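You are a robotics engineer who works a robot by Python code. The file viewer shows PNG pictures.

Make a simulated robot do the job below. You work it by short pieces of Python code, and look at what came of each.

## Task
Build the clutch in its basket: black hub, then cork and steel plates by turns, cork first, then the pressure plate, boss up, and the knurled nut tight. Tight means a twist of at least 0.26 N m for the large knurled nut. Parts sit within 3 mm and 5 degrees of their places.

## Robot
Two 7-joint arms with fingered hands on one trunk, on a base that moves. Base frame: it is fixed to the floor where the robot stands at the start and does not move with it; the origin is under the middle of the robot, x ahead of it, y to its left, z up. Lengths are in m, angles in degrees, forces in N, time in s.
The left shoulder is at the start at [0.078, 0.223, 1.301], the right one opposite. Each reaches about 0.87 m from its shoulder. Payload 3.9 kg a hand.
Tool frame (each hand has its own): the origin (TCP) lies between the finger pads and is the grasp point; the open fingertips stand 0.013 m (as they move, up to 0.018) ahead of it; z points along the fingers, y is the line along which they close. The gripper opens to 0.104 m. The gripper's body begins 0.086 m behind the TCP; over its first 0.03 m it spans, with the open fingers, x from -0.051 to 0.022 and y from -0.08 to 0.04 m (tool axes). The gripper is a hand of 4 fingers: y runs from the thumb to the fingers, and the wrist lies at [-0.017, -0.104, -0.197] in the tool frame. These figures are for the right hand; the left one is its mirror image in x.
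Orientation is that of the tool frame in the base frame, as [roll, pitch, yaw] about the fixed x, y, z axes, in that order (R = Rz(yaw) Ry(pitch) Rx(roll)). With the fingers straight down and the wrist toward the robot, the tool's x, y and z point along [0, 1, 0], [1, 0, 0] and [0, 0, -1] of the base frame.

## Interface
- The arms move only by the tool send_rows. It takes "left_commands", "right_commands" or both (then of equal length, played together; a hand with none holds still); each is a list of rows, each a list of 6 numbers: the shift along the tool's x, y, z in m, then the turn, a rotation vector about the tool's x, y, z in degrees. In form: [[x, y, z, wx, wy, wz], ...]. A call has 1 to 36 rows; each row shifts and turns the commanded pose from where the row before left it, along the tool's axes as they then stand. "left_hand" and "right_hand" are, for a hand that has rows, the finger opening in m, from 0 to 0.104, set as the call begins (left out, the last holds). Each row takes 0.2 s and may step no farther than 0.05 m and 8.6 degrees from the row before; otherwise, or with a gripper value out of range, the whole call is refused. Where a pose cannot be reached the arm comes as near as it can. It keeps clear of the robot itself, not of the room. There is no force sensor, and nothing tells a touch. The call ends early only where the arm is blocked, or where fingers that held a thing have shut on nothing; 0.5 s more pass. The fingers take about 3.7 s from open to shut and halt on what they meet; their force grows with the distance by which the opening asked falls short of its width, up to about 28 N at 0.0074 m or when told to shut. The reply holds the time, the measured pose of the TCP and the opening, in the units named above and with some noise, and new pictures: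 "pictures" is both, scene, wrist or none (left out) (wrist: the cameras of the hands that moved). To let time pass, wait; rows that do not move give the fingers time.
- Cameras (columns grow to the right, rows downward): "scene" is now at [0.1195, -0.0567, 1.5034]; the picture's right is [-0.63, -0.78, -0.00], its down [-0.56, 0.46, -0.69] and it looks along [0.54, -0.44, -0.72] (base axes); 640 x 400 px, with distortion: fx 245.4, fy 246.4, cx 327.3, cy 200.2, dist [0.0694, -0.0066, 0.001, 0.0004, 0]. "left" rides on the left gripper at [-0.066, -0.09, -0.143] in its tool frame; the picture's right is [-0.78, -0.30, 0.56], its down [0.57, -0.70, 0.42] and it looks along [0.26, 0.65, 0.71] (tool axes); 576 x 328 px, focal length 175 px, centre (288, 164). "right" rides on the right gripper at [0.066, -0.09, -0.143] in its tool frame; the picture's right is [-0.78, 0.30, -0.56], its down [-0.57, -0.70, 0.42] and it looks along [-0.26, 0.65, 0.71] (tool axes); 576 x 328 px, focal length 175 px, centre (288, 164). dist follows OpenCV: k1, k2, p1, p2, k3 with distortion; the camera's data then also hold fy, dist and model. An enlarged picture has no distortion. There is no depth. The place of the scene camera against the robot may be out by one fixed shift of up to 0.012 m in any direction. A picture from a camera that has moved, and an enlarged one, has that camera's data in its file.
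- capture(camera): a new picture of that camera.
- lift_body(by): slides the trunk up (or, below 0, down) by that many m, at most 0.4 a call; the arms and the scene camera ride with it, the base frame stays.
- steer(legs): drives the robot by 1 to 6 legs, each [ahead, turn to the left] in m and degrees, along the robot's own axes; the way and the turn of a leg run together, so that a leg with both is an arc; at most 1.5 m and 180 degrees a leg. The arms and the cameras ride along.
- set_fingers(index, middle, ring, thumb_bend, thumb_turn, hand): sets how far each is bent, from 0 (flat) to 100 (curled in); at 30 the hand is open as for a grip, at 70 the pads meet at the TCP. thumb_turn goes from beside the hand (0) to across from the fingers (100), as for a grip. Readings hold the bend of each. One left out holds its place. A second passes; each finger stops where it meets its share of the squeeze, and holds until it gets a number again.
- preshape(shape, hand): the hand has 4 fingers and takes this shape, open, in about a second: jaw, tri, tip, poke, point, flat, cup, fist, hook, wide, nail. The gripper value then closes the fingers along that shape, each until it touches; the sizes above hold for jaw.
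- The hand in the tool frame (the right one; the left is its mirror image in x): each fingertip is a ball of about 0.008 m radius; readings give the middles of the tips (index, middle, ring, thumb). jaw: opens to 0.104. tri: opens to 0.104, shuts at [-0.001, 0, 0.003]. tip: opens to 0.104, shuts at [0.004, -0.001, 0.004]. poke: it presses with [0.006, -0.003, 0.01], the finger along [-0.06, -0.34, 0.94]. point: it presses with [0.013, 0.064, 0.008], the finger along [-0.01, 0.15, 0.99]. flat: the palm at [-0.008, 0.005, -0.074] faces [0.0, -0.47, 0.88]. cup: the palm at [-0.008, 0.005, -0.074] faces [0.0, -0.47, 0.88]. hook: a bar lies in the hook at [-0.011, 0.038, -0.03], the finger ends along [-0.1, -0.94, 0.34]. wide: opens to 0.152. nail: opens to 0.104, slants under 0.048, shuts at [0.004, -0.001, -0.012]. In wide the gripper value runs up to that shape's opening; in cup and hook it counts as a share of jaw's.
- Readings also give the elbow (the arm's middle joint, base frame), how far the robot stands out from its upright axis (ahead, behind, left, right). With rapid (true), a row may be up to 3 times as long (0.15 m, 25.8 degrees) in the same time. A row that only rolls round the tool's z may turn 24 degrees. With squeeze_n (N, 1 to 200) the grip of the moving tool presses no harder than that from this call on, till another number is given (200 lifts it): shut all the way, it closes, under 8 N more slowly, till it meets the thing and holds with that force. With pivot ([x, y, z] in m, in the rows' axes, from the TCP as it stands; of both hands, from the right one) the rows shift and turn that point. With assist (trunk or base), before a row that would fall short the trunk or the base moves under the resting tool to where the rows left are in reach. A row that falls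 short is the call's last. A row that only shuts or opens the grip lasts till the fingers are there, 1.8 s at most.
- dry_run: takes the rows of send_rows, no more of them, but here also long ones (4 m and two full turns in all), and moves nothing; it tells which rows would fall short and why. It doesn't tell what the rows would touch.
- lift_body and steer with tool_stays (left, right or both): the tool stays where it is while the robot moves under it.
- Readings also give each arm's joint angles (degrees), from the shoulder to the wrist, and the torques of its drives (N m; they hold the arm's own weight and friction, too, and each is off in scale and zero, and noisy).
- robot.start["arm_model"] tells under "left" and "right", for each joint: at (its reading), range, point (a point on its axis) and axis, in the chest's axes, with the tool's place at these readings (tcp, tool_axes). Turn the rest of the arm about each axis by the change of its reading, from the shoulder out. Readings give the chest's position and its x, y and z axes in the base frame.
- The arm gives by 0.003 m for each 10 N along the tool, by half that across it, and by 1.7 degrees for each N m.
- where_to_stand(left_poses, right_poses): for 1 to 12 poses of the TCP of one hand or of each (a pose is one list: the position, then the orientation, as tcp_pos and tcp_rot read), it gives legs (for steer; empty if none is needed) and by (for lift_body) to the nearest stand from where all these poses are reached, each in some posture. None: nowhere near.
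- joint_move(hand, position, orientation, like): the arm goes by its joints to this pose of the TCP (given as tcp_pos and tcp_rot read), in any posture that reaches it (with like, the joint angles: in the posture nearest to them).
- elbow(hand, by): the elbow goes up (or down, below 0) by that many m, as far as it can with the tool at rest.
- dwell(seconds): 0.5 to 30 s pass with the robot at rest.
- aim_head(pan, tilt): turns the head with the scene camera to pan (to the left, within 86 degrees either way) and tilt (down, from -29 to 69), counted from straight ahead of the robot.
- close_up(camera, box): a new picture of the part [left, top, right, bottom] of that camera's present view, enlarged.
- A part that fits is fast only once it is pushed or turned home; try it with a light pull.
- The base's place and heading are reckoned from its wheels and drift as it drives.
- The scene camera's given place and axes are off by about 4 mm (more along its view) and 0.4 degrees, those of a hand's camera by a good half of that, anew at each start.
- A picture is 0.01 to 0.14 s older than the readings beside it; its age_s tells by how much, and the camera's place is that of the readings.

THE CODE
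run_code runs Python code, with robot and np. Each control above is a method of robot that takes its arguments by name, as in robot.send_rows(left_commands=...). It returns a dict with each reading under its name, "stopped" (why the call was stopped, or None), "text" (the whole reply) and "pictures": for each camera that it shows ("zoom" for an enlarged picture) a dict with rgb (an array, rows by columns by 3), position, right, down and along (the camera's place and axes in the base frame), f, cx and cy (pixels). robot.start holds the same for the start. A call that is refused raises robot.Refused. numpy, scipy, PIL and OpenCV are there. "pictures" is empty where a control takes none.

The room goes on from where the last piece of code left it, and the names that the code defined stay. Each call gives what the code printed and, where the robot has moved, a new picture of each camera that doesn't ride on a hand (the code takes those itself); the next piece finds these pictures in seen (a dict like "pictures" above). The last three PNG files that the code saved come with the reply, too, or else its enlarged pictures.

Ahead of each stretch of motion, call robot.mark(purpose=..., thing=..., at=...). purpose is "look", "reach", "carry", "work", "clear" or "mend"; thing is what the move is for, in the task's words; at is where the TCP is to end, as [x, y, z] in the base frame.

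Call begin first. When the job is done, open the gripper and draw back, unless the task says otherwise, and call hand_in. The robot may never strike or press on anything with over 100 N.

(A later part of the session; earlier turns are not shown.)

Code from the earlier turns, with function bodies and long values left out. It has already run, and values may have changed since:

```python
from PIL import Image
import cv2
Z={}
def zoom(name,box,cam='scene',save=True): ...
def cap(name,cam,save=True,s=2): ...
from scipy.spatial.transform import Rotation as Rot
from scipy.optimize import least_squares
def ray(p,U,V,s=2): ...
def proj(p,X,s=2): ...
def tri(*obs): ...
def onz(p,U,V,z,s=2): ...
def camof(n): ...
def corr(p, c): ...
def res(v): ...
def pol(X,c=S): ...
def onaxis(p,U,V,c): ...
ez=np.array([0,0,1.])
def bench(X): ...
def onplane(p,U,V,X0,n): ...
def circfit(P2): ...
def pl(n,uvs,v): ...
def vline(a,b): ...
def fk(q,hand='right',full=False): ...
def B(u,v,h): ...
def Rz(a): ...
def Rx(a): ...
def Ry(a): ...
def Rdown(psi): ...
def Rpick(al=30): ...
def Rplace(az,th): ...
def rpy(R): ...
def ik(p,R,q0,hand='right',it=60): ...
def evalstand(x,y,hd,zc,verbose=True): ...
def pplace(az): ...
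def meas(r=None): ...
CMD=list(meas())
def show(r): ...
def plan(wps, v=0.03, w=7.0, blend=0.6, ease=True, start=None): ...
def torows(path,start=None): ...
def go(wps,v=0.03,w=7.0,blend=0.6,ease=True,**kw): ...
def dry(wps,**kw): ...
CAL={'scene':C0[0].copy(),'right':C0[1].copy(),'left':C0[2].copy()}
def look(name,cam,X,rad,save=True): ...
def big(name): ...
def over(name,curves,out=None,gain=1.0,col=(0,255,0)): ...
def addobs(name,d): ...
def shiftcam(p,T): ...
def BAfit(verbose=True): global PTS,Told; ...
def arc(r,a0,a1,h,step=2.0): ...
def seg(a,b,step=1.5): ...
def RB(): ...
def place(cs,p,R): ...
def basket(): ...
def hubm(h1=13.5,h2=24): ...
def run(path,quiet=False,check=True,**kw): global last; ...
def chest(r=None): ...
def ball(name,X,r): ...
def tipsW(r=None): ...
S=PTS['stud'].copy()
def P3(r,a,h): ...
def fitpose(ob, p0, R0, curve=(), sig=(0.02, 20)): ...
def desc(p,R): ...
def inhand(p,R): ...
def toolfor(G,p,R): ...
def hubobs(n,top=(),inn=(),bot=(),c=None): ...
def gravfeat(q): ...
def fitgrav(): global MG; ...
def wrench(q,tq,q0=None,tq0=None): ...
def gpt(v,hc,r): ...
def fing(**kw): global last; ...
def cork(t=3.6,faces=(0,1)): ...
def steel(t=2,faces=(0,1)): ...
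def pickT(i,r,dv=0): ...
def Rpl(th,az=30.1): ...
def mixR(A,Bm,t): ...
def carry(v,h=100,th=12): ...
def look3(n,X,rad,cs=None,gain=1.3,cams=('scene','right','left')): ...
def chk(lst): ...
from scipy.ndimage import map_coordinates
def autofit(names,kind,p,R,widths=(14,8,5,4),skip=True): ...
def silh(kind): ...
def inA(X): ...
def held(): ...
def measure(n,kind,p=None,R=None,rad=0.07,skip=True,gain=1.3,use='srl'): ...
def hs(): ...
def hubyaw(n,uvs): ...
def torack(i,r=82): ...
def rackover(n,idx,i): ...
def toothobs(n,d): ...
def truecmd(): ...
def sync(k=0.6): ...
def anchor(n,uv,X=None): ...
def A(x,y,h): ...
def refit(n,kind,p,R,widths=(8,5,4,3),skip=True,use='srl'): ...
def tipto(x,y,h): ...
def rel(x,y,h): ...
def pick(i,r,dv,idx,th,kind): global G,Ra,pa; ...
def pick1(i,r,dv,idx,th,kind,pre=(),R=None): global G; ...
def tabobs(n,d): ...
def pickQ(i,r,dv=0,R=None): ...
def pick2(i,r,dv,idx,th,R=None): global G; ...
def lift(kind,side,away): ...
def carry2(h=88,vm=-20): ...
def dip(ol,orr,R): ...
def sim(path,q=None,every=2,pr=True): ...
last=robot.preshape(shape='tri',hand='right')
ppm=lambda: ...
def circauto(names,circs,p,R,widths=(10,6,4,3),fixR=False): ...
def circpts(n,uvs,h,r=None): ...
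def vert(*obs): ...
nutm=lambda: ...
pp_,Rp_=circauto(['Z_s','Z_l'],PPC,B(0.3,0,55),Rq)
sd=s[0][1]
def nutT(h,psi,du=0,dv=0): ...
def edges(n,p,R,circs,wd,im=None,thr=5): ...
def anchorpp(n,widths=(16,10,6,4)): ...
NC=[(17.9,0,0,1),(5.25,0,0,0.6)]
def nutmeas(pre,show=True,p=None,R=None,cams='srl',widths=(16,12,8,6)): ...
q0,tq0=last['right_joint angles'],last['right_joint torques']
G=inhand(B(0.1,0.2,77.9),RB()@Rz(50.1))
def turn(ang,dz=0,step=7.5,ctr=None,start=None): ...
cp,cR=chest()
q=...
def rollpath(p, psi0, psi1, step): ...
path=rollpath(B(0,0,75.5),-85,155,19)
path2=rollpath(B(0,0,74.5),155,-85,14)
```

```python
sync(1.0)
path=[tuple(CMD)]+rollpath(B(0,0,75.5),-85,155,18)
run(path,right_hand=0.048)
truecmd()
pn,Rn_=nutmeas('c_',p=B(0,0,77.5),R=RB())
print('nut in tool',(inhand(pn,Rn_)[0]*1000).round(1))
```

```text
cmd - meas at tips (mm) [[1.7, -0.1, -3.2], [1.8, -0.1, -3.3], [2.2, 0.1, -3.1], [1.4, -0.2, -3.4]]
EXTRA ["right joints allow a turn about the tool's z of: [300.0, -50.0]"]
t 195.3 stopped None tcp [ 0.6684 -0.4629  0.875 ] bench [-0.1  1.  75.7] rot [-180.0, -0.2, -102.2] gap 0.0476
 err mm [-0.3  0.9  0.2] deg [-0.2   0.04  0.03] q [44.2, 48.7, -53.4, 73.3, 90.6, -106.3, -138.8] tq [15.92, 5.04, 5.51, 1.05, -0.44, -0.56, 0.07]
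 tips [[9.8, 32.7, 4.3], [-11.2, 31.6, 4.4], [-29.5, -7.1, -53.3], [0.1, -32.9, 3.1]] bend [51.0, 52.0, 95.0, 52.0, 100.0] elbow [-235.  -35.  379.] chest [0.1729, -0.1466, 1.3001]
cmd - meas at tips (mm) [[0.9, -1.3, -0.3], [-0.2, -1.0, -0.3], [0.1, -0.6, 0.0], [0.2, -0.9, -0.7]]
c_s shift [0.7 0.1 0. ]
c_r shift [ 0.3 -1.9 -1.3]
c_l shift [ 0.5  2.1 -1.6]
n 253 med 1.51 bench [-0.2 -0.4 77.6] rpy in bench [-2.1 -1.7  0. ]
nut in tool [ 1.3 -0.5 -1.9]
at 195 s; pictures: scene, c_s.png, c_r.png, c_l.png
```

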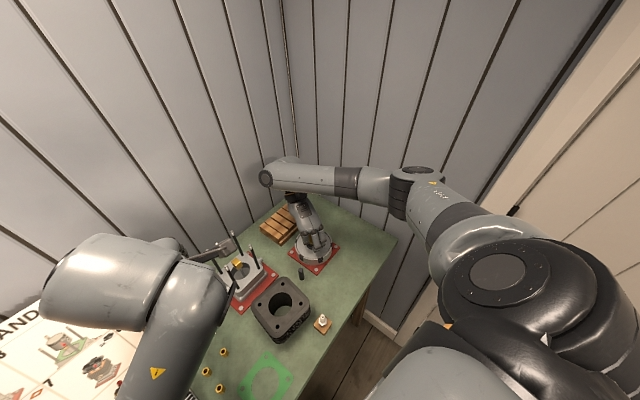

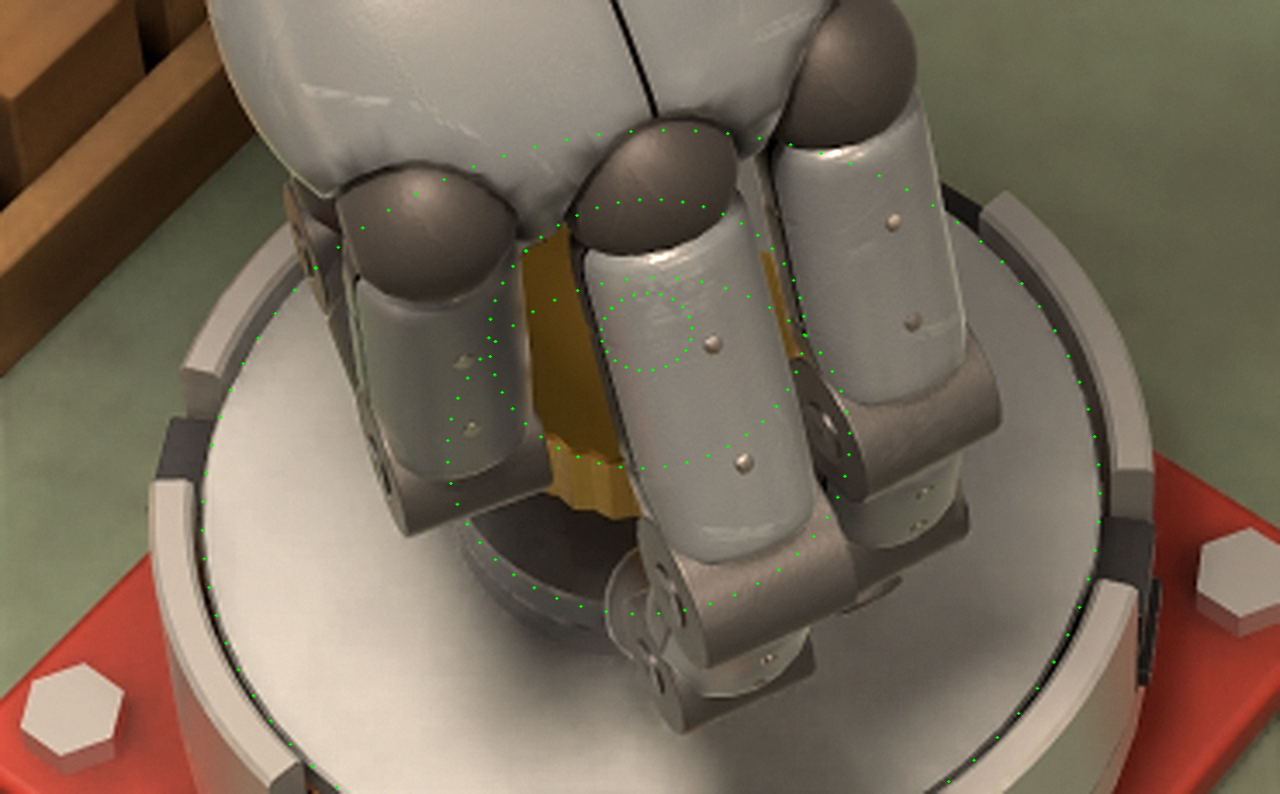

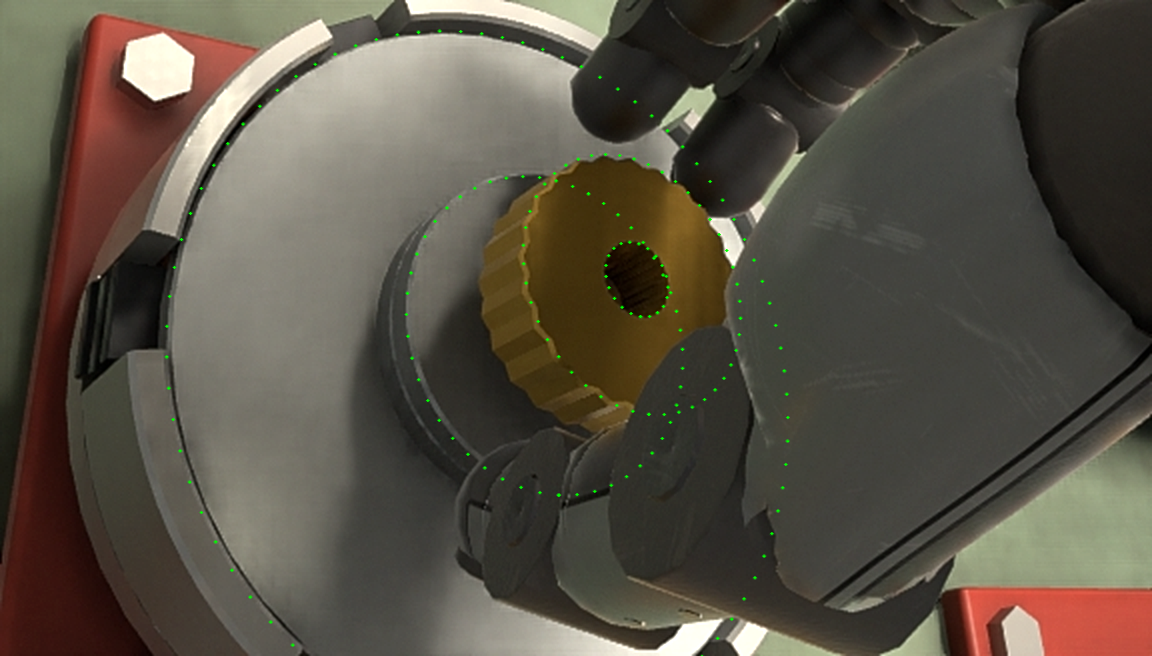

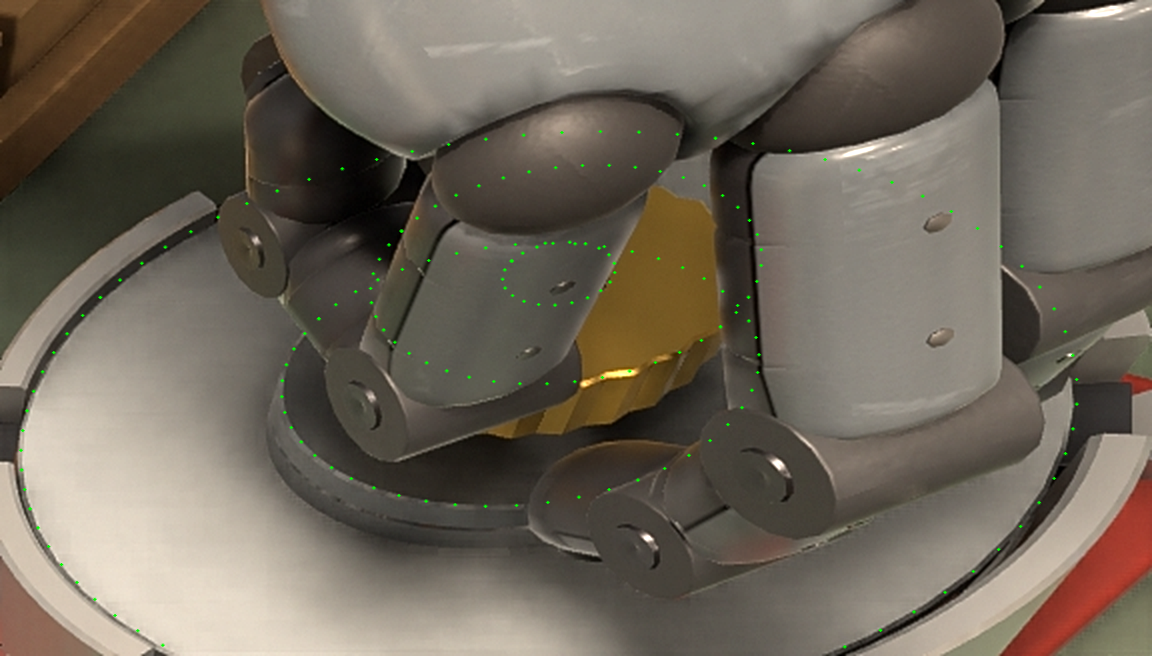

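```python
def nuth(h0,cams=('right',),pre='d_',show=True):
    out=[]
    for c in cams:
        n=pre+c[0];look(n,c,B(0,0,64),0.045,save=False);anchorpp(n);v=np.array([h0,0.]);R=RB()
        side=np.cross(ez,Z[n]['position']-S);side/=np.linalg.norm(side)
        P=lambda v:B(0,0,v[0])+side*v[1]/1000
        for wd in(16,12,8,6):
            Q,b,nn=edges(n,P(v),R,NC,wd)
            v=least_squares(lambda v:((proj(n,P(v)+Q@R.T/1000)-b)*nn).sum(1),v,loss='cauchy',f_scale=max(1.5,wd/4)).x
        print(n,'nut top',v.round(2));out.append(v[0])
        if show: over(n,place(ppm()[:2],pp_,RB())+place([arc(18.2,0,360,0,2.5),arc(5.25,0,360,0,1.5)],P(v),R),gain=1.5)
    return out
nuth(77.5,show=False)
run([tuple(CMD)],right_hand=0.0,squeeze_n=14)
if 0.02<last['right_finger_gap']<0.036:
    run(rollpath(B(0,0,74.3),155,-85,13))
    truecmd();hn=nuth(76.5,('right','scene'))
```

```text
d_r shift [0.5 0.1 0.1]
d_r nut top [81.09 -0.13]
EXTRA ["right joints allow a turn about the tool's z of: [300.0, -50.0]"]
t 197.0 stopped None tcp [ 0.6685 -0.4625  0.8748] bench [ 0.1  1.3 75.5] rot [-180.0, -0.2, -102.2] gap 0.0278
 err mm [-0.2  1.3 -0. ] deg [-0.2   0.04  0.03] q [44.2, 48.6, -53.4, 73.3, 90.5, -106.4, -138.8] tq [16.79, 6.03, 6.09, 1.17, -0.69, -0.58, 0.08]
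 tips [[8.8, 21.2, 4.0], [-11.7, 21.2, 4.5], [-30.3, -7.1, -58.0], [-0.2, -23.4, 2.7]] bend [59.0, 60.0, 99.0, 59.0, 100.0] elbow [-234.  -31.  380.] chest [0.173, -0.1466, 1.3001]
EXTRA ["right joints allow a turn about the tool's z of: [60.0, -290.0]"]
t 201.5 stopped None tcp [ 0.6671 -0.4634  0.8728] bench [-1.5  0.8 73.5] rot [179.6, -0.3, 17.8] gap 0.0269
 err mm [-1.6  0.4 -0.8] deg [-0.29 -0.41  0.03] q [4.0, 21.8, -23.6, 100.7, -15.9, -99.0, 94.2] tq [11.84, 1.85, 3.22, 4.69, -2.26, 0.44, 0.17]
 tips [[9.5, 21.0, 3.9], [-11.3, 19.1, 3.7], [-30.2, -3.7, -64.2], [-0.1, -24.0, 3.4]] bend [60.0, 61.0, 100.0, 60.0, 100.0] elbow [-373.   80.  230.] chest [0.1726, -0.146, 1.2997]
cmd - meas at tips (mm) [[1.1, -0.6, 0.1], [2.0, -1.2, 1.0], [2.1, -0.2, 0.4], [1.6, -0.3, 0.9]]
d_r shift [ 1.1  0.4 -0.8]
d_r nut top [76.46 -0.04]
d_s shift [ 0.2  0.8 -0.5]
d_s nut top [75.64 -0.08]
at 201 s; pictures: scene, d_r.png, d_s.png
```

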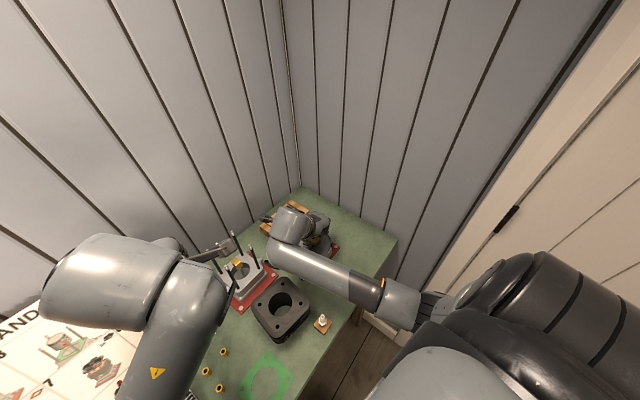

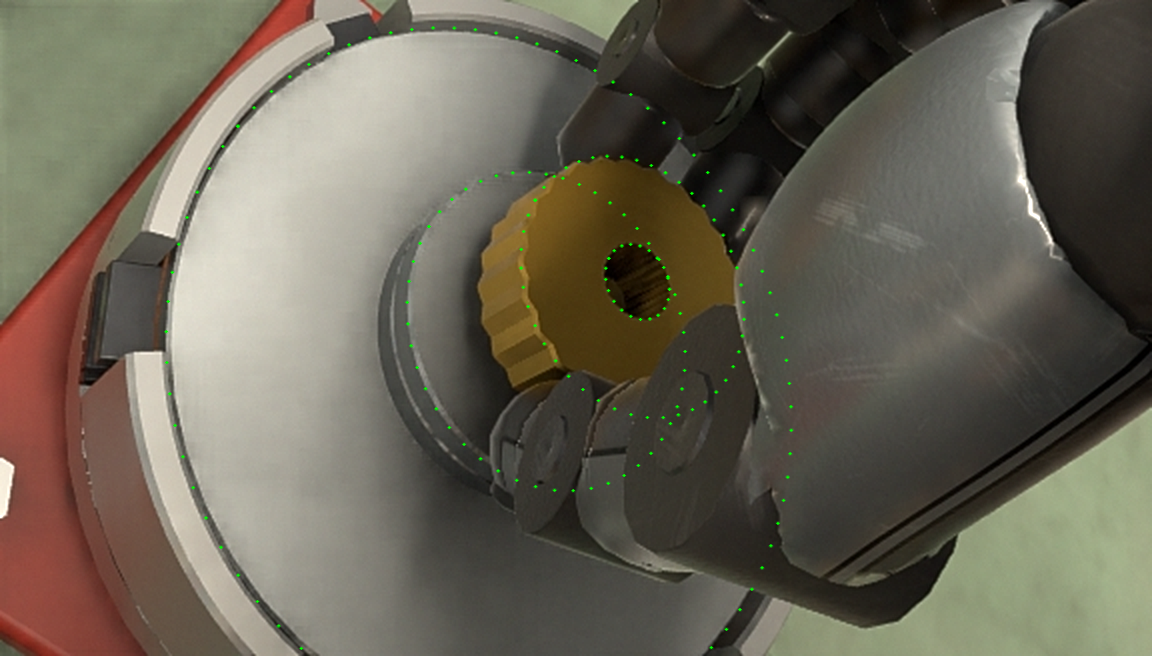

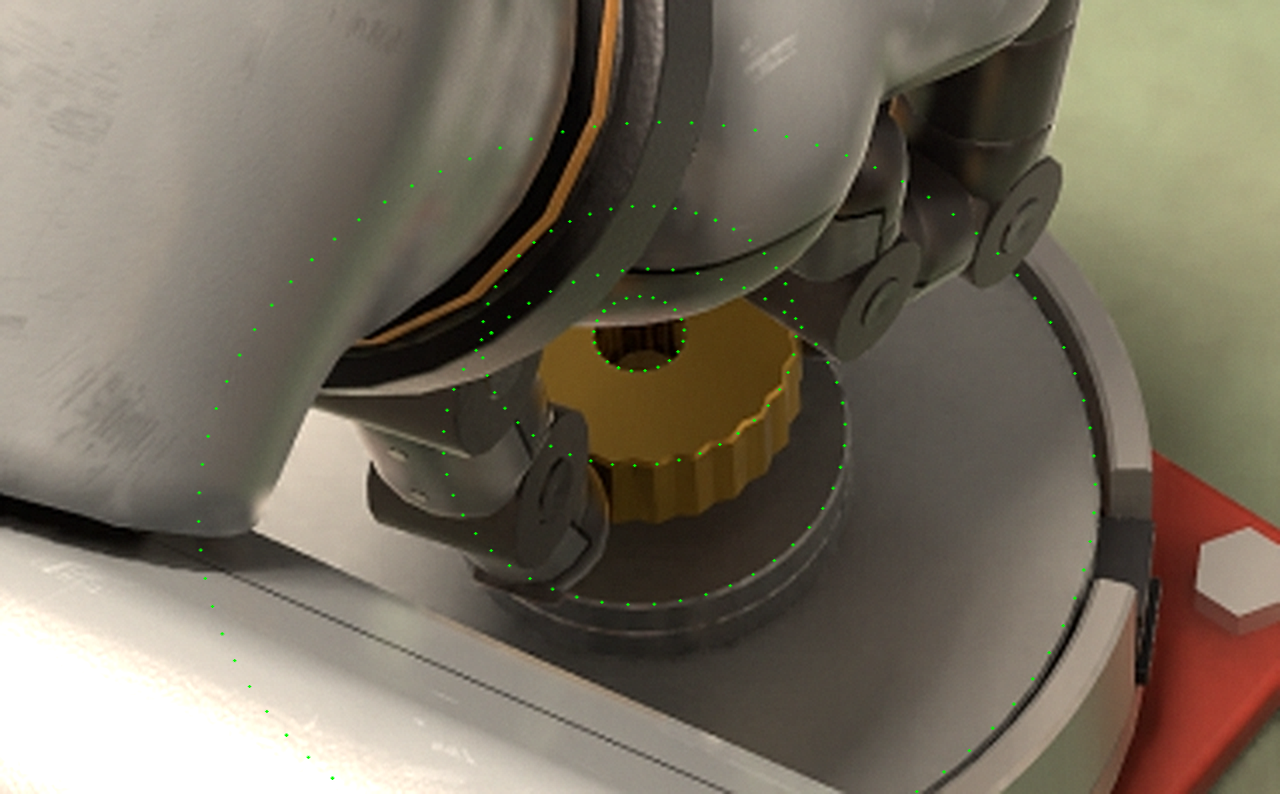

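```python
def nutgap(n='d_s',show=False):
    # nut's near top edge against the fixed base bolt, in the scene camera
    look(n,'scene',B(-10,-10,50),0.055,save=False)
    im=Z[n]['rgb'].astype(float);b=proj(n,B(-51.3,-51.3,12.3))[0]/2
    y0,x0=int(b[1])-45,int(b[0])-45;sub=im[y0:y0+90,x0:x0+90]
    m=((sub[...,0]-sub[...,1])<0.3*sub[...,0]).astype(np.uint8);k,lab,st,ce=cv2.connectedComponentsWithStats(m);i=lab[45,45]
    cb=(ce[i]+[x0,y0]+0.5)*2
    c,d=ray(n,*cb);X=B(-51.3,-51.3,10.3);e=(X-c)-d*((X-c)@d);Z[n]=dict(Z[n]);Z[n]['position']=Z[n]['position']+e
    g=(im[...,0]-im[...,2])/(im[...,0]+im[...,2]+1);az=np.degrees(np.arctan2(*(bench(c)[[1,0]])));hs_=[]
    for a in np.arange(az+2,az+32,1.0):
        hh=np.arange(75,50,-0.05);P=np.array([B(*P3(17.9,a,h)) for h in hh]);U=proj(n,P)/2-0.5
        v=map_coordinates(g,[U[:,1],U[:,0]],order=1);thr=0.5*(np.median(v[120:160])+np.median(v[-40:]));hs_.append(hh[np.where(v>thr)[0][-1]])
    if show: over(n,[],gain=1.5)
    return float(np.mean(hs_))
print([round(nutgap(),2) for i in range(3)])
HB=[nutgap(show=True)];top=76.5
```

```text
[62.39, 62.31, 62.3]
at 201 s; pictures: d_s.png
```

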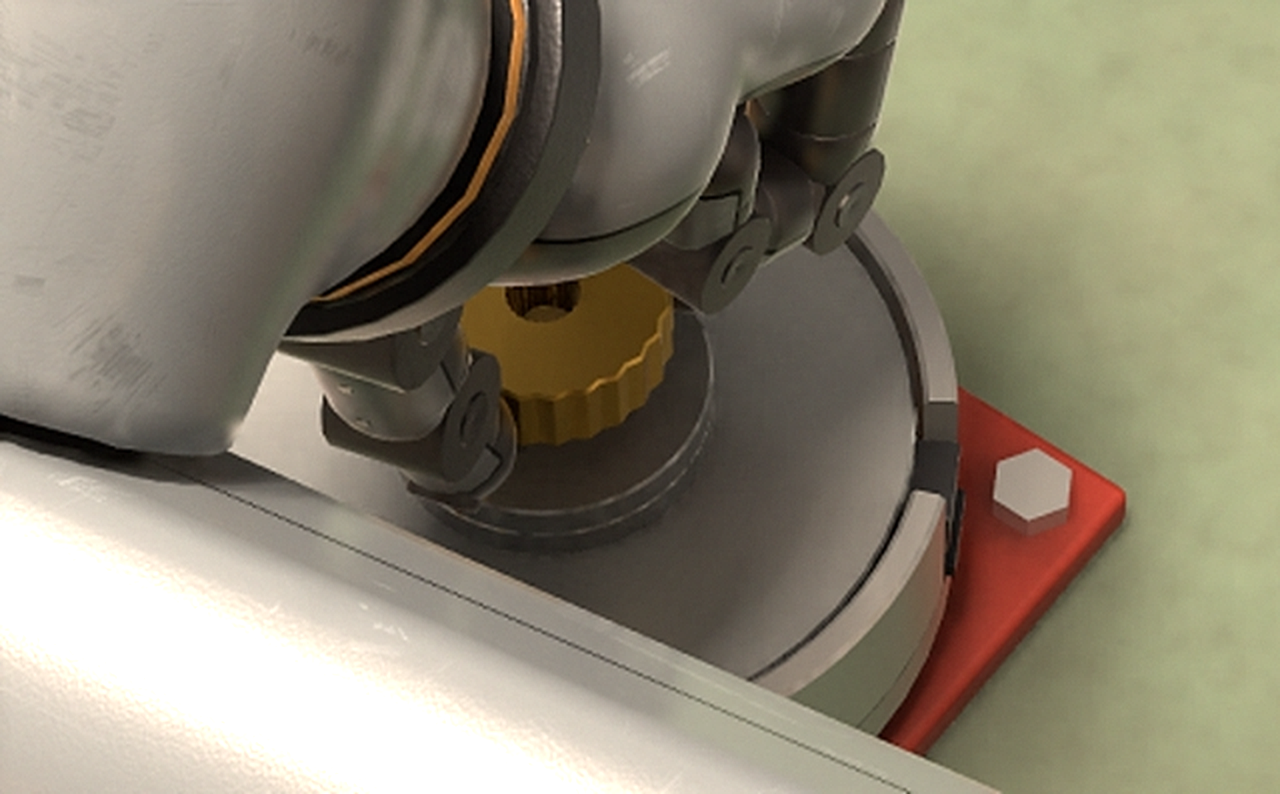

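```python
def back(top,psi0=-85,psi1=155):
    run([tuple(CMD)]+rollpath(B(0,0,top-2.0),psi0,psi1,18),quiet=True,right_hand=0.046)
def stroke(top,sq=14):
    back(top)
    run([tuple(CMD)],quiet=True,right_hand=0.0,squeeze_n=sq);g=last['right_finger_gap']
    assert 0.02<g<0.036,g
    run(rollpath(B(0,0,top-3.0),155,-85,13))
    HB.append(nutgap(show=True));print('gap',g,'advance',round(HB[-2]-HB[-1],2),'top',round(76.5+HB[-1]-HB[0],2))
    return HB[-2]-HB[-1]
for i in range(3):
    adv=stroke(top);top=76.5+HB[-1]-HB[0]
    if not 0.75<adv<1.3: break
look('d_r','right',B(0,0,64),0.045,save=False);over('d_r',[],gain=1.5)
```

```text
EXTRA ["right joints allow a turn about the tool's z of: [300.0, -50.0]"]
EXTRA ["right joints allow a turn about the tool's z of: [300.0, -50.0]"]
EXTRA ["right joints allow a turn about the tool's z of: [60.0, -290.0]"]
t 212.0 stopped None tcp [ 0.6676 -0.465   0.8735] bench [-1.4 -0.9 74.2] rot [179.6, -0.5, 17.6] gap 0.0274
 err mm [-1.1 -1.2  0.7] deg [-0.23 -0.6  -0.17] q [4.5, 24.0, -25.1, 101.3, -13.6, -99.6, 96.2] tq [11.27, 2.12, 3.55, 4.29, -2.07, 0.3, 0.19]
 tips [[8.6, 20.5, 3.9], [-10.9, 19.9, 1.9], [-30.1, -3.4, -64.6], [-0.6, -23.8, 3.4]] bend [60.0, 61.0, 100.0, 60.0, 100.0] elbow [-372.   70.  234.] chest [0.1725, -0.1461, 1.2987]
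gap 0.0294 advance 0.7 top 75.8
at 212 s; pictures: scene, d_s.png, d_r.png
```

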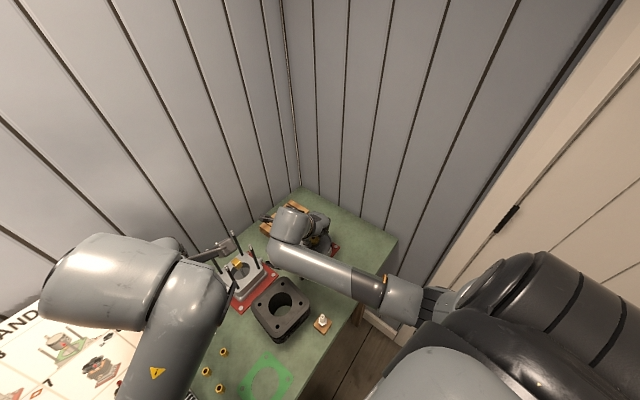

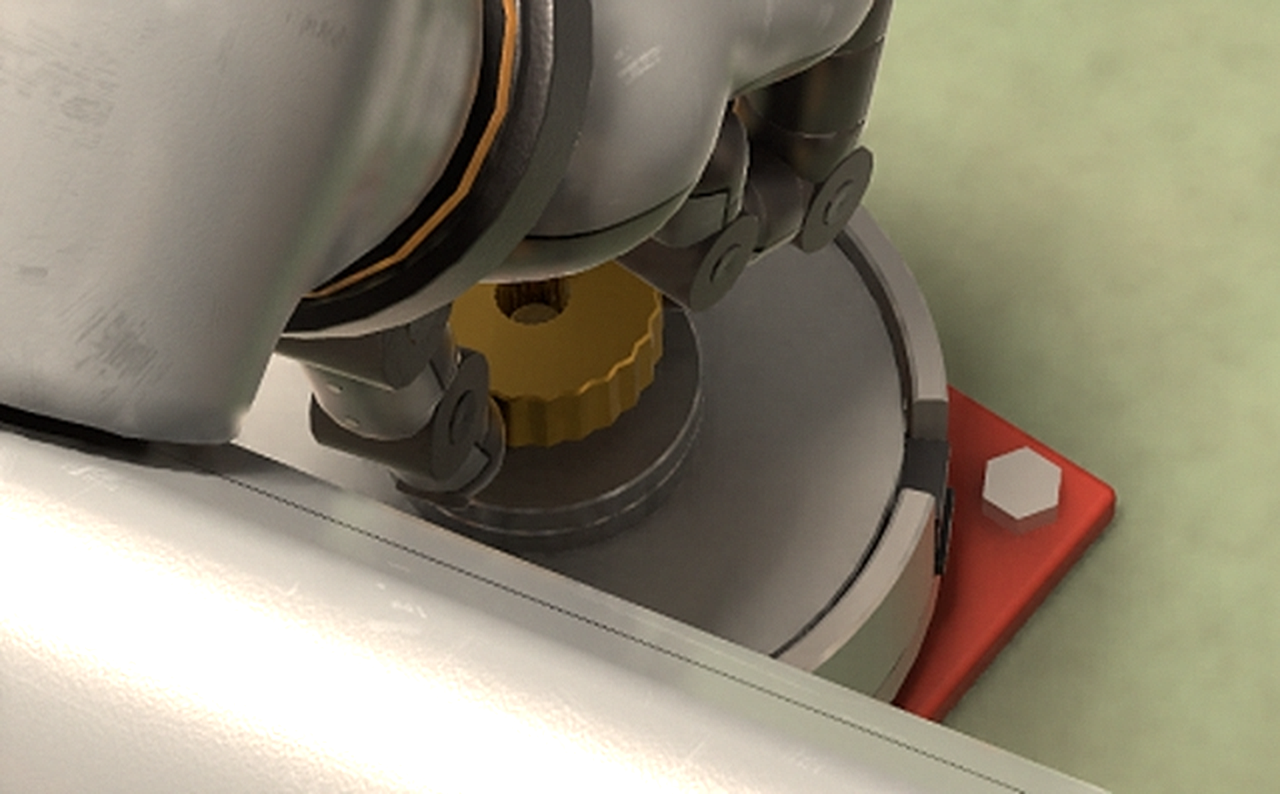

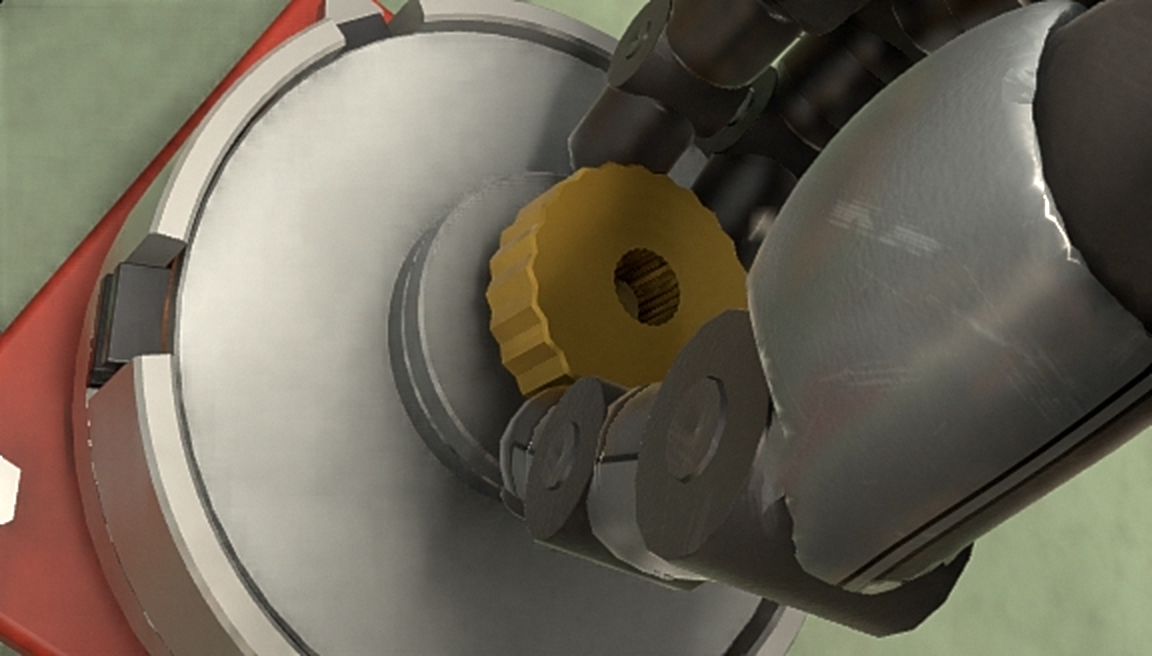

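```python
for i in range(2):
    adv=stroke(top);top=76.5+HB[-1]-HB[0]
    if not 0.55<adv<1.4: break
look('d_r','right',B(0,0,64),0.045,save=False);over('d_r',[],gain=1.5)
```

```text
EXTRA ["right joints allow a turn about the tool's z of: [300.0, -50.0]"]
EXTRA ["right joints allow a turn about the tool's z of: [300.0, -50.0]"]
EXTRA ["right joints allow a turn about the tool's z of: [60.0, -290.0]"]
t 222.9 stopped None tcp [ 0.6682 -0.4636  0.8719] bench [-0.5  0.3 72.6] rot [-179.9, -0.2, 17.2] gap 0.0282
 err mm [-0.5  0.2 -0.2] deg [ 0.16 -0.16 -0.57] q [5.4, 26.3, -26.9, 101.4, -10.7, -100.3, 98.5] tq [13.11, 2.51, 4.61, 4.72, -2.56, 0.74, 0.27]
 tips [[8.9, 21.7, 3.4], [-10.8, 20.6, 3.1], [-30.1, -5.4, -64.4], [0.4, -23.7, 2.4]] bend [59.0, 60.0, 100.0, 60.0, 100.0] elbow [-367.   60.  239.] chest [0.1726, -0.1472, 1.2994]
gap 0.0307 advance 0.94 top 74.86
EXTRA ["right joints allow a turn about the tool's z of: [120.0, -50.0]"]
EXTRA ["right joints allow a turn about the tool's z of: [120.0, -50.0]"]
EXTRA ["right joints allow a turn about the tool's z of: [60.0, -110.0]"]
t 233.8 stopped None tcp [ 0.668  -0.4635  0.8717] bench [-0.6  0.5 72.4] rot [179.9, -0.4, 17.6] gap 0.0286
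 err mm [-0.7  0.3  0.5] deg [ 0.03 -0.41 -0.17] q [6.0, 29.1, -29.1, 102.1, -8.2, -100.4, 100.9] tq [11.4, 3.1, 4.52, 4.16, -2.02, 0.62, 0.19]
 tips [[8.2, 23.0, 4.1], [-11.2, 20.7, 2.8], [-29.8, -4.1, -63.9], [-0.2, -23.3, 3.0]] bend [59.0, 61.0, 100.0, 60.0, 100.0] elbow [-372.   48.  244.] chest [0.1722, -0.1466, 1.2996]
gap 0.0288 advance 0.77 top 74.09
at 234 s; pictures: scene, d_s.png, d_r.png
```

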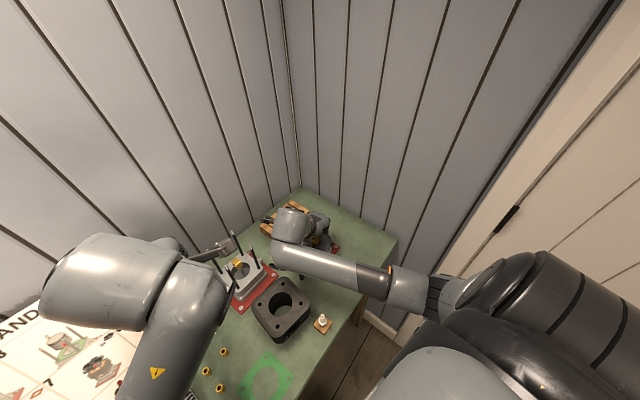

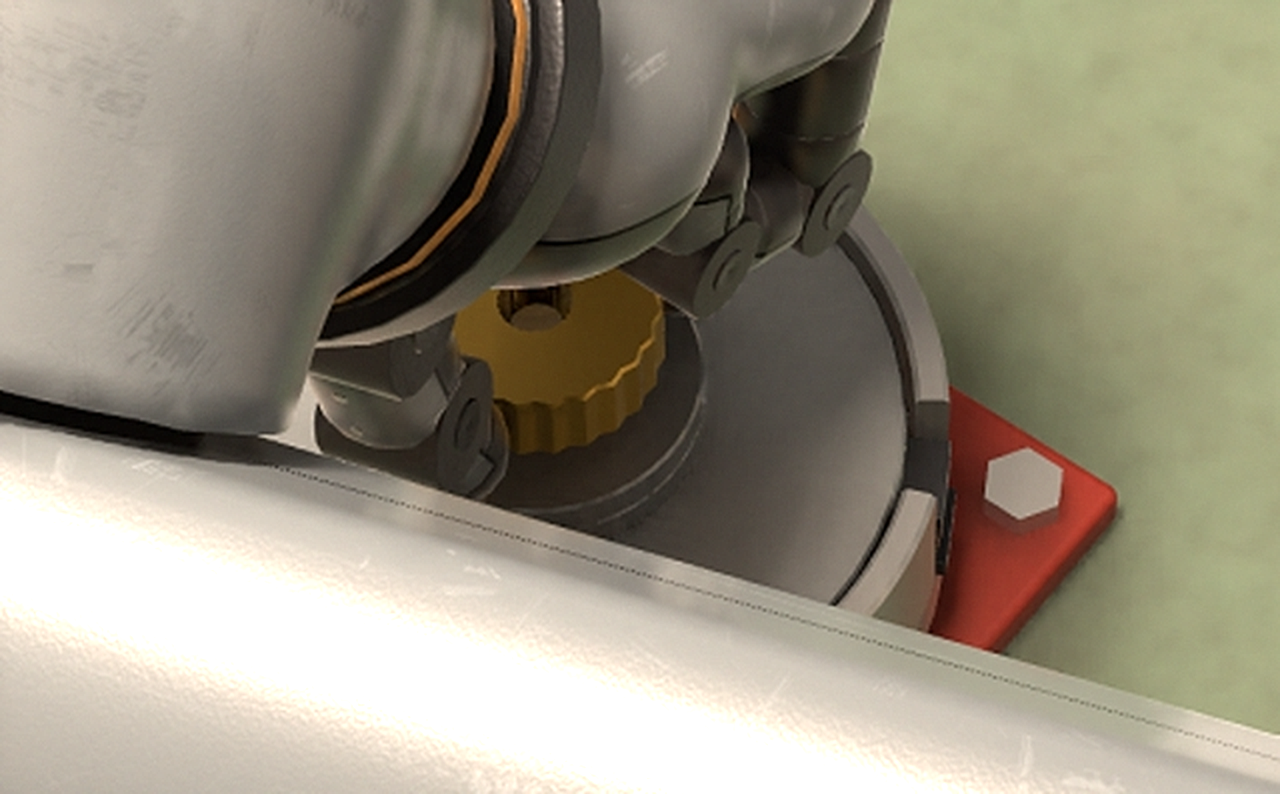

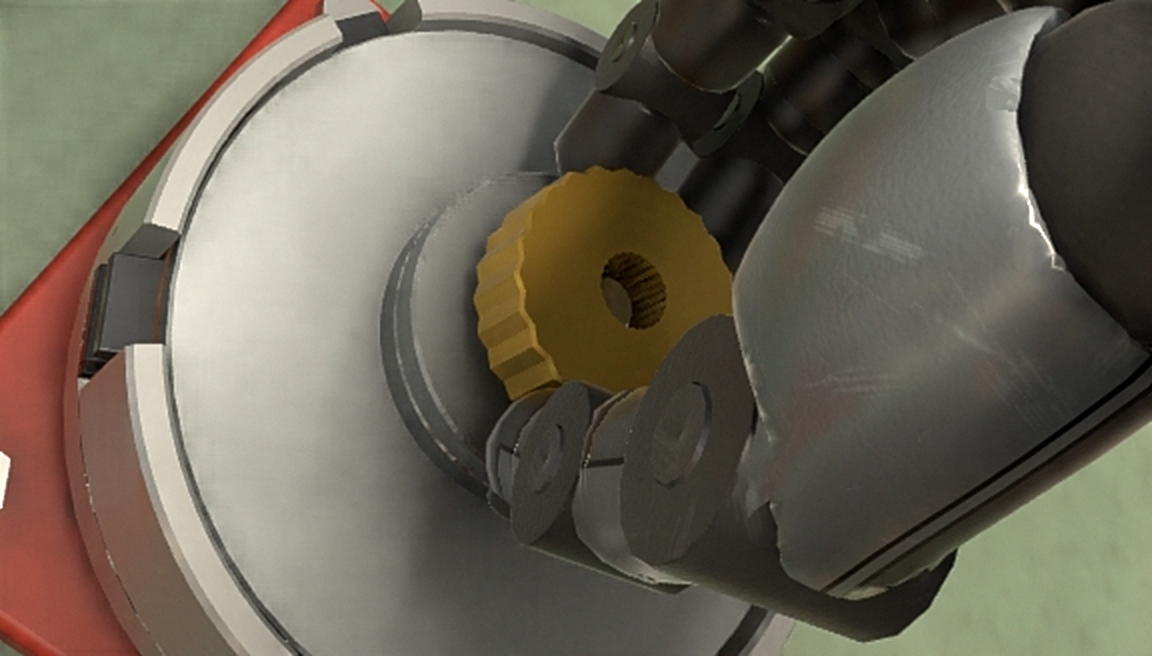

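```python
p1=rollpath(B(0,0,top-2),-85,155,18);p2=rollpath(B(0,0,top-3),155,-85,13)
print(robot.dry_run(right_commands=torows(p1+p2))['text'])
def ikmin(p,R,q,it=10):
    q=np.array(q,float)
    for k in range(it):
        pos,Rt,Ps,As=fk(q,'right',True)
        e=np.r_[p-pos,0.3*Rot.from_matrix(R@Rt.T).as_rotvec()]
        J=np.r_[np.cross(As,pos-Ps).T,0.3*As.T]
        q=q+np.degrees(J.T@np.linalg.solve(J@J.T+1e-5*np.eye(6),e))
    return q,Ps
cp,cR=chest()
for q in (np.array([3.8,17.6,-21.4,99.0,-21.4,-99.2,90.3]),np.array([5.4,26.3,-26.9,101.4,-10.7,-100.3,98.5]),np.array(last['right_joint angles'])):
    print()
    for i,psi in enumerate(list(range(-85,156,3))+list(range(152,-86,-3))):
        q,Ps=ikmin(cR.T@(B(0,0,73)-cp),cR.T@Rdown(psi),q)
        if i%10==0 and i>20: print(psi,q.round(0),bench(Ps[3]@cR.T+cp).round(0))
```

```text
every row is in reach
right fingertips at the last pose, as now bent (base frame): [[0.684, -0.482, 0.866], [0.664, -0.487, 0.867], [0.639, -0.469, 0.934], [0.662, -0.442, 0.867]]

5 [ -5.  58. -23. 113.  38. -44.  18.] [-446.  -48.  336.]
35 [  6.  68. -30. 107.  79. -42. -28.] [-409.  -80.  385.]
65 [ 17.  64. -31.  94.  99. -62. -68.] [-364.  -76.  376.]
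95 [ 28.  57. -36.  82. 101. -83. -94.] [-310.  -62.  370.]
125 [  38.   51.  -44.   74.   97.  -98. -118.] [-262.  -43.  371.]
155 [  44.   48.  -52.   72.   89. -107. -140.] [-235.  -29.  375.]
125 [  38.   51.  -44.   74.   97.  -98. -118.] [-262.  -43.  371.]
95 [ 28.  57. -36.  82. 101. -83. -94.] [-310.  -62.  369.]
65 [ 17.  64. -31.  94.  99. -62. -68.] [-364.  -76.  376.]
35 [  7.  69. -31. 107.  80. -41. -28.] [-408.  -82.  388.]
5 [ -4.  60. -25. 113.  38. -43.  20.] [-444.  -55.  345.]
-25 [ -7.  44. -22. 114.   9. -61.  50.] [-449.   -0.  284.]
-55 [ -3.  31. -23. 109.  -8. -80.  72.] [-419.   49.  245.]
-85 [  4.  19. -22. 100. -18. -99.  92.] [-369.   92.  227.]

5 [ -0.  68. -33. 113.  37. -37.  28.] [-433.  -74.  376.]
35 [ 16.  77. -45. 108.  85. -32. -26.] [-390.  -96.  429.]
65 [ 23.  70. -42.  94. 106. -56. -69.] [-353.  -88.  407.]
95 [ 33.  61. -45.  82. 108. -78. -96.] [-303.  -71.  392.]
125 [  42.   54.  -51.   74.  102.  -94. -118.] [-257.  -50.  389.]
155 [  47.   50.  -58.   73.   94. -104. -140.] [-230.  -34.  390.]
125 [  42.   54.  -51.   74.  102.  -94. -118.] [-257.  -50.  388.]
95 [ 33.  61. -45.  82. 107. -78. -96.] [-303.  -71.  392.]
65 [ 23.  70. -41.  94. 106. -56. -69.] [-354.  -87.  406.]
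35 [ 17.  78. -45. 108.  86. -32. -26.] [-389.  -97.  431.]
5 [  2.  70. -36. 113.  36. -35.  31.] [-429.  -79.  387.]
-25 [ -4.  55. -30. 114.  11. -57.  60.] [-440.  -37.  320.]
-55 [ -0.  41. -30. 111.  -2. -80.  82.] [-414.    6.  273.]
-85 [   6.   29.  -29.  102.   -8. -101.  100.] [-368.   50.  245.]

5 [  2.  70. -36. 113.  36. -35.  32.] [-429.  -80.  387.]
35 [ 20.  79. -50. 108.  87. -30. -26.] [-384.  -99.  440.]
65 [ 26.  71. -45.  94. 109. -54. -70.] [-349.  -90.  416.]
95 [ 35.  62. -48.  82. 109. -77. -96.] [-301.  -73.  399.]
125 [  43.   55.  -53.   74.  104.  -93. -119.] [-255.  -51.  394.]
155 [  48.   51.  -60.   73.   96. -103. -140.] [-228.  -35.  395.]
125 [  43.   55.  -53.   74.  104.  -93. -119.] [-255.  -51.  394.]
95 [ 35.  62. -47.  82. 109. -77. -96.] [-301.  -73.  399.]
65 [ 26.  71. -45.  94. 109. -54. -70.] [-350.  -90.  415.]
35 [ 20.  79. -50. 108.  87. -29. -26.] [-383.  -99.  442.]
5 [  4.  73. -40. 113.  35. -33.  35.] [-424.  -84.  398.]
-25 [ -2.  58. -32. 115.  12. -56.  64.] [-436.  -47.  331.]
-55 [  1.  44. -32. 111.  -0. -80.  85.] [-411.   -6.  283.]
-85 [   7.   32.  -31.  102.   -5. -101.  103.] [-366.   38.  252.]
at 234 s; pictures: scene
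```

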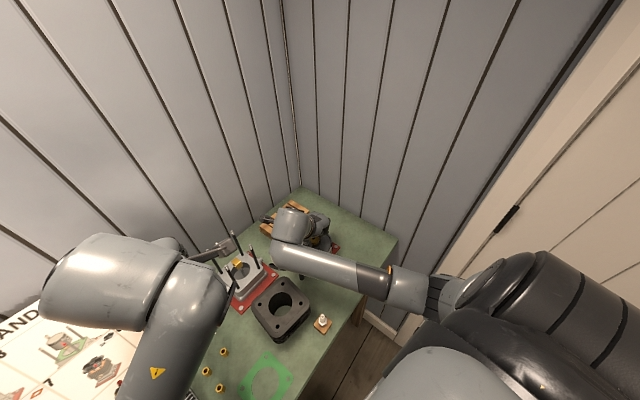

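```python
last=robot.elbow(hand='right',by=-0.02);show(last);print([l for l in last['text'].split('\n') if 'allow' in l or 'elbow' in l])
truecmd()
```

```text
t 234.6 stopped None tcp [ 0.668  -0.4637  0.8718] bench [-0.7  0.3 72.5] rot [179.8, -0.3, 17.5] gap 0.0283
 err mm [-0.7  0.1  0.6] deg [-0.1  -0.35 -0.27] q [4.0, 21.2, -23.3, 100.2, -16.1, -98.9, 94.0] tq [11.09, 2.16, 3.46, 4.45, -2.34, 0.7, 0.21]
 tips [[8.2, 23.0, 4.1], [-10.9, 19.9, 3.0], [-29.8, -4.1, -63.9], [-0.2, -23.3, 3.0]] bend [60.0, 61.0, 100.0, 60.0, 100.0] elbow [-372.   83.  232.] chest [0.1722, -0.1465, 1.3001]
['left_elbow: [0.3791, 0.0694, 1.0378]', 'right_elbow: [0.2878, -0.4653, 1.031]']
cmd - meas at tips (mm) [[1.0, 1.0, -0.8], [0.3, -0.2, -0.8], [0.8, -0.2, -0.5], [0.9, -0.3, -0.7]]
at 235 s; pictures: scene
```

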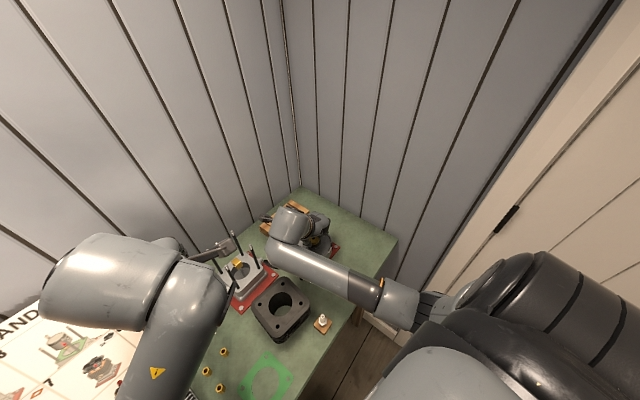

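```python
pc=robot.capture(camera='right')['pictures']['right'];uv=proj(pc,meas()[0]-ez*0.003,1)[0];print(uv)
BOX=[int(uv[0]-55),int(uv[1]-33),int(uv[0]+55),int(uv[1]+33)]
def handpic(n):
    z=robot.close_up(camera='right',box=BOX)['pictures']['zoom'];Z[n]=corr(z,CAL['right']);return z['rgb']
def pair(a,b,out='pair.png',gain=1.7):
    ims=[cv2.resize(x[:,130:450],None,fx=2,fy=2,interpolation=cv2.INTER_CUBIC) for x in(a,b)]
    Image.fromarray(np.clip(np.hstack(ims)*float(gain),0,255).astype(np.uint8)).save(out)
def stroke(top,sq=14,out='pair.png'):
    back(top)
    run([tuple(CMD)],quiet=True,right_hand=0.0,squeeze_n=sq);g=last['right_finger_gap']
    assert 0.02<g<0.036,g
    a=handpic('e0')
    run(rollpath(B(0,0,top-3.0),155,-85,13))
    pair(a,handpic('e1'),out)
    HB.append(nutgap(show=True));print('gap',g,'advance',round(HB[-2]-HB[-1],2),'top',round(76.5+HB[-1]-HB[0],2))
    return HB[-2]-HB[-1]
for i in range(2):
    adv=stroke(top,out='pair%d.png'%i);top=76.5+HB[-1]-HB[0]
    if not 0.6<adv<1.2 or last['right_joint torques'][6]>0.33 or last['right_joint torques'][6]<0.05: break
```

```text
[284.3329 199.5443]
EXTRA ["right joints allow a turn about the tool's z of: [300.0, -50.0]"]
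EXTRA ["right joints allow a turn about the tool's z of: [300.0, -50.0]"]
EXTRA ["right joints allow a turn about the tool's z of: [60.0, -290.0]"]
t 245.3 stopped None tcp [ 0.6688 -0.4651  0.8703] bench [-0.2 -1.3 71. ] rot [179.7, -0.4, 17.0] gap 0.027
 err mm [ 0.1 -1.3 -0.1] deg [-0.17 -0.47 -0.77] q [4.4, 22.5, -24.3, 100.2, -15.1, -99.2, 95.7] tq [10.36, 2.28, 3.19, 4.04, -1.61, 0.2, 0.13]
 tips [[8.7, 21.7, 3.9], [-10.7, 19.9, 4.0], [-29.7, -3.6, -64.5], [-1.1, -23.7, 3.3]] bend [60.0, 61.0, 100.0, 60.0, 100.0] elbow [-368.   78.  232.] chest [0.1718, -0.1472, 1.2998]
gap 0.029 advance 0.77 top 73.31
EXTRA ["right joints allow a turn about the tool's z of: [300.0, -50.0]"]
EXTRA ["right joints allow a turn about the tool's z of: [300.0, -50.0]"]
EXTRA ["right joints allow a turn about the tool's z of: [60.0, -290.0]"]
t 256.0 stopped None tcp [ 0.6693 -0.463   0.8687] bench [ 0.7  0.7 69.4] rot [-180.0, -0.1, 17.3] gap 0.0254
 err mm [ 0.6  0.8 -0.9] deg [ 0.03 -0.1  -0.47] q [5.1, 24.6, -25.7, 100.7, -12.3, -99.9, 97.1] tq [8.83, 1.69, 2.99, 3.89, -1.27, -0.87, 0.17]
 tips [[8.9, 19.9, 4.1], [-11.0, 20.4, 3.5], [-29.5, -3.5, -63.3], [-0.6, -23.7, 2.4]] bend [61.0, 60.0, 100.0, 60.0, 100.0] elbow [-369.   69.  236.] chest [0.1725, -0.1472, 1.3008]
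gap 0.0277 advance 0.78 top 72.53
at 256 s; pictures: scene, pair0.png, pair1.png, d_s.png
```

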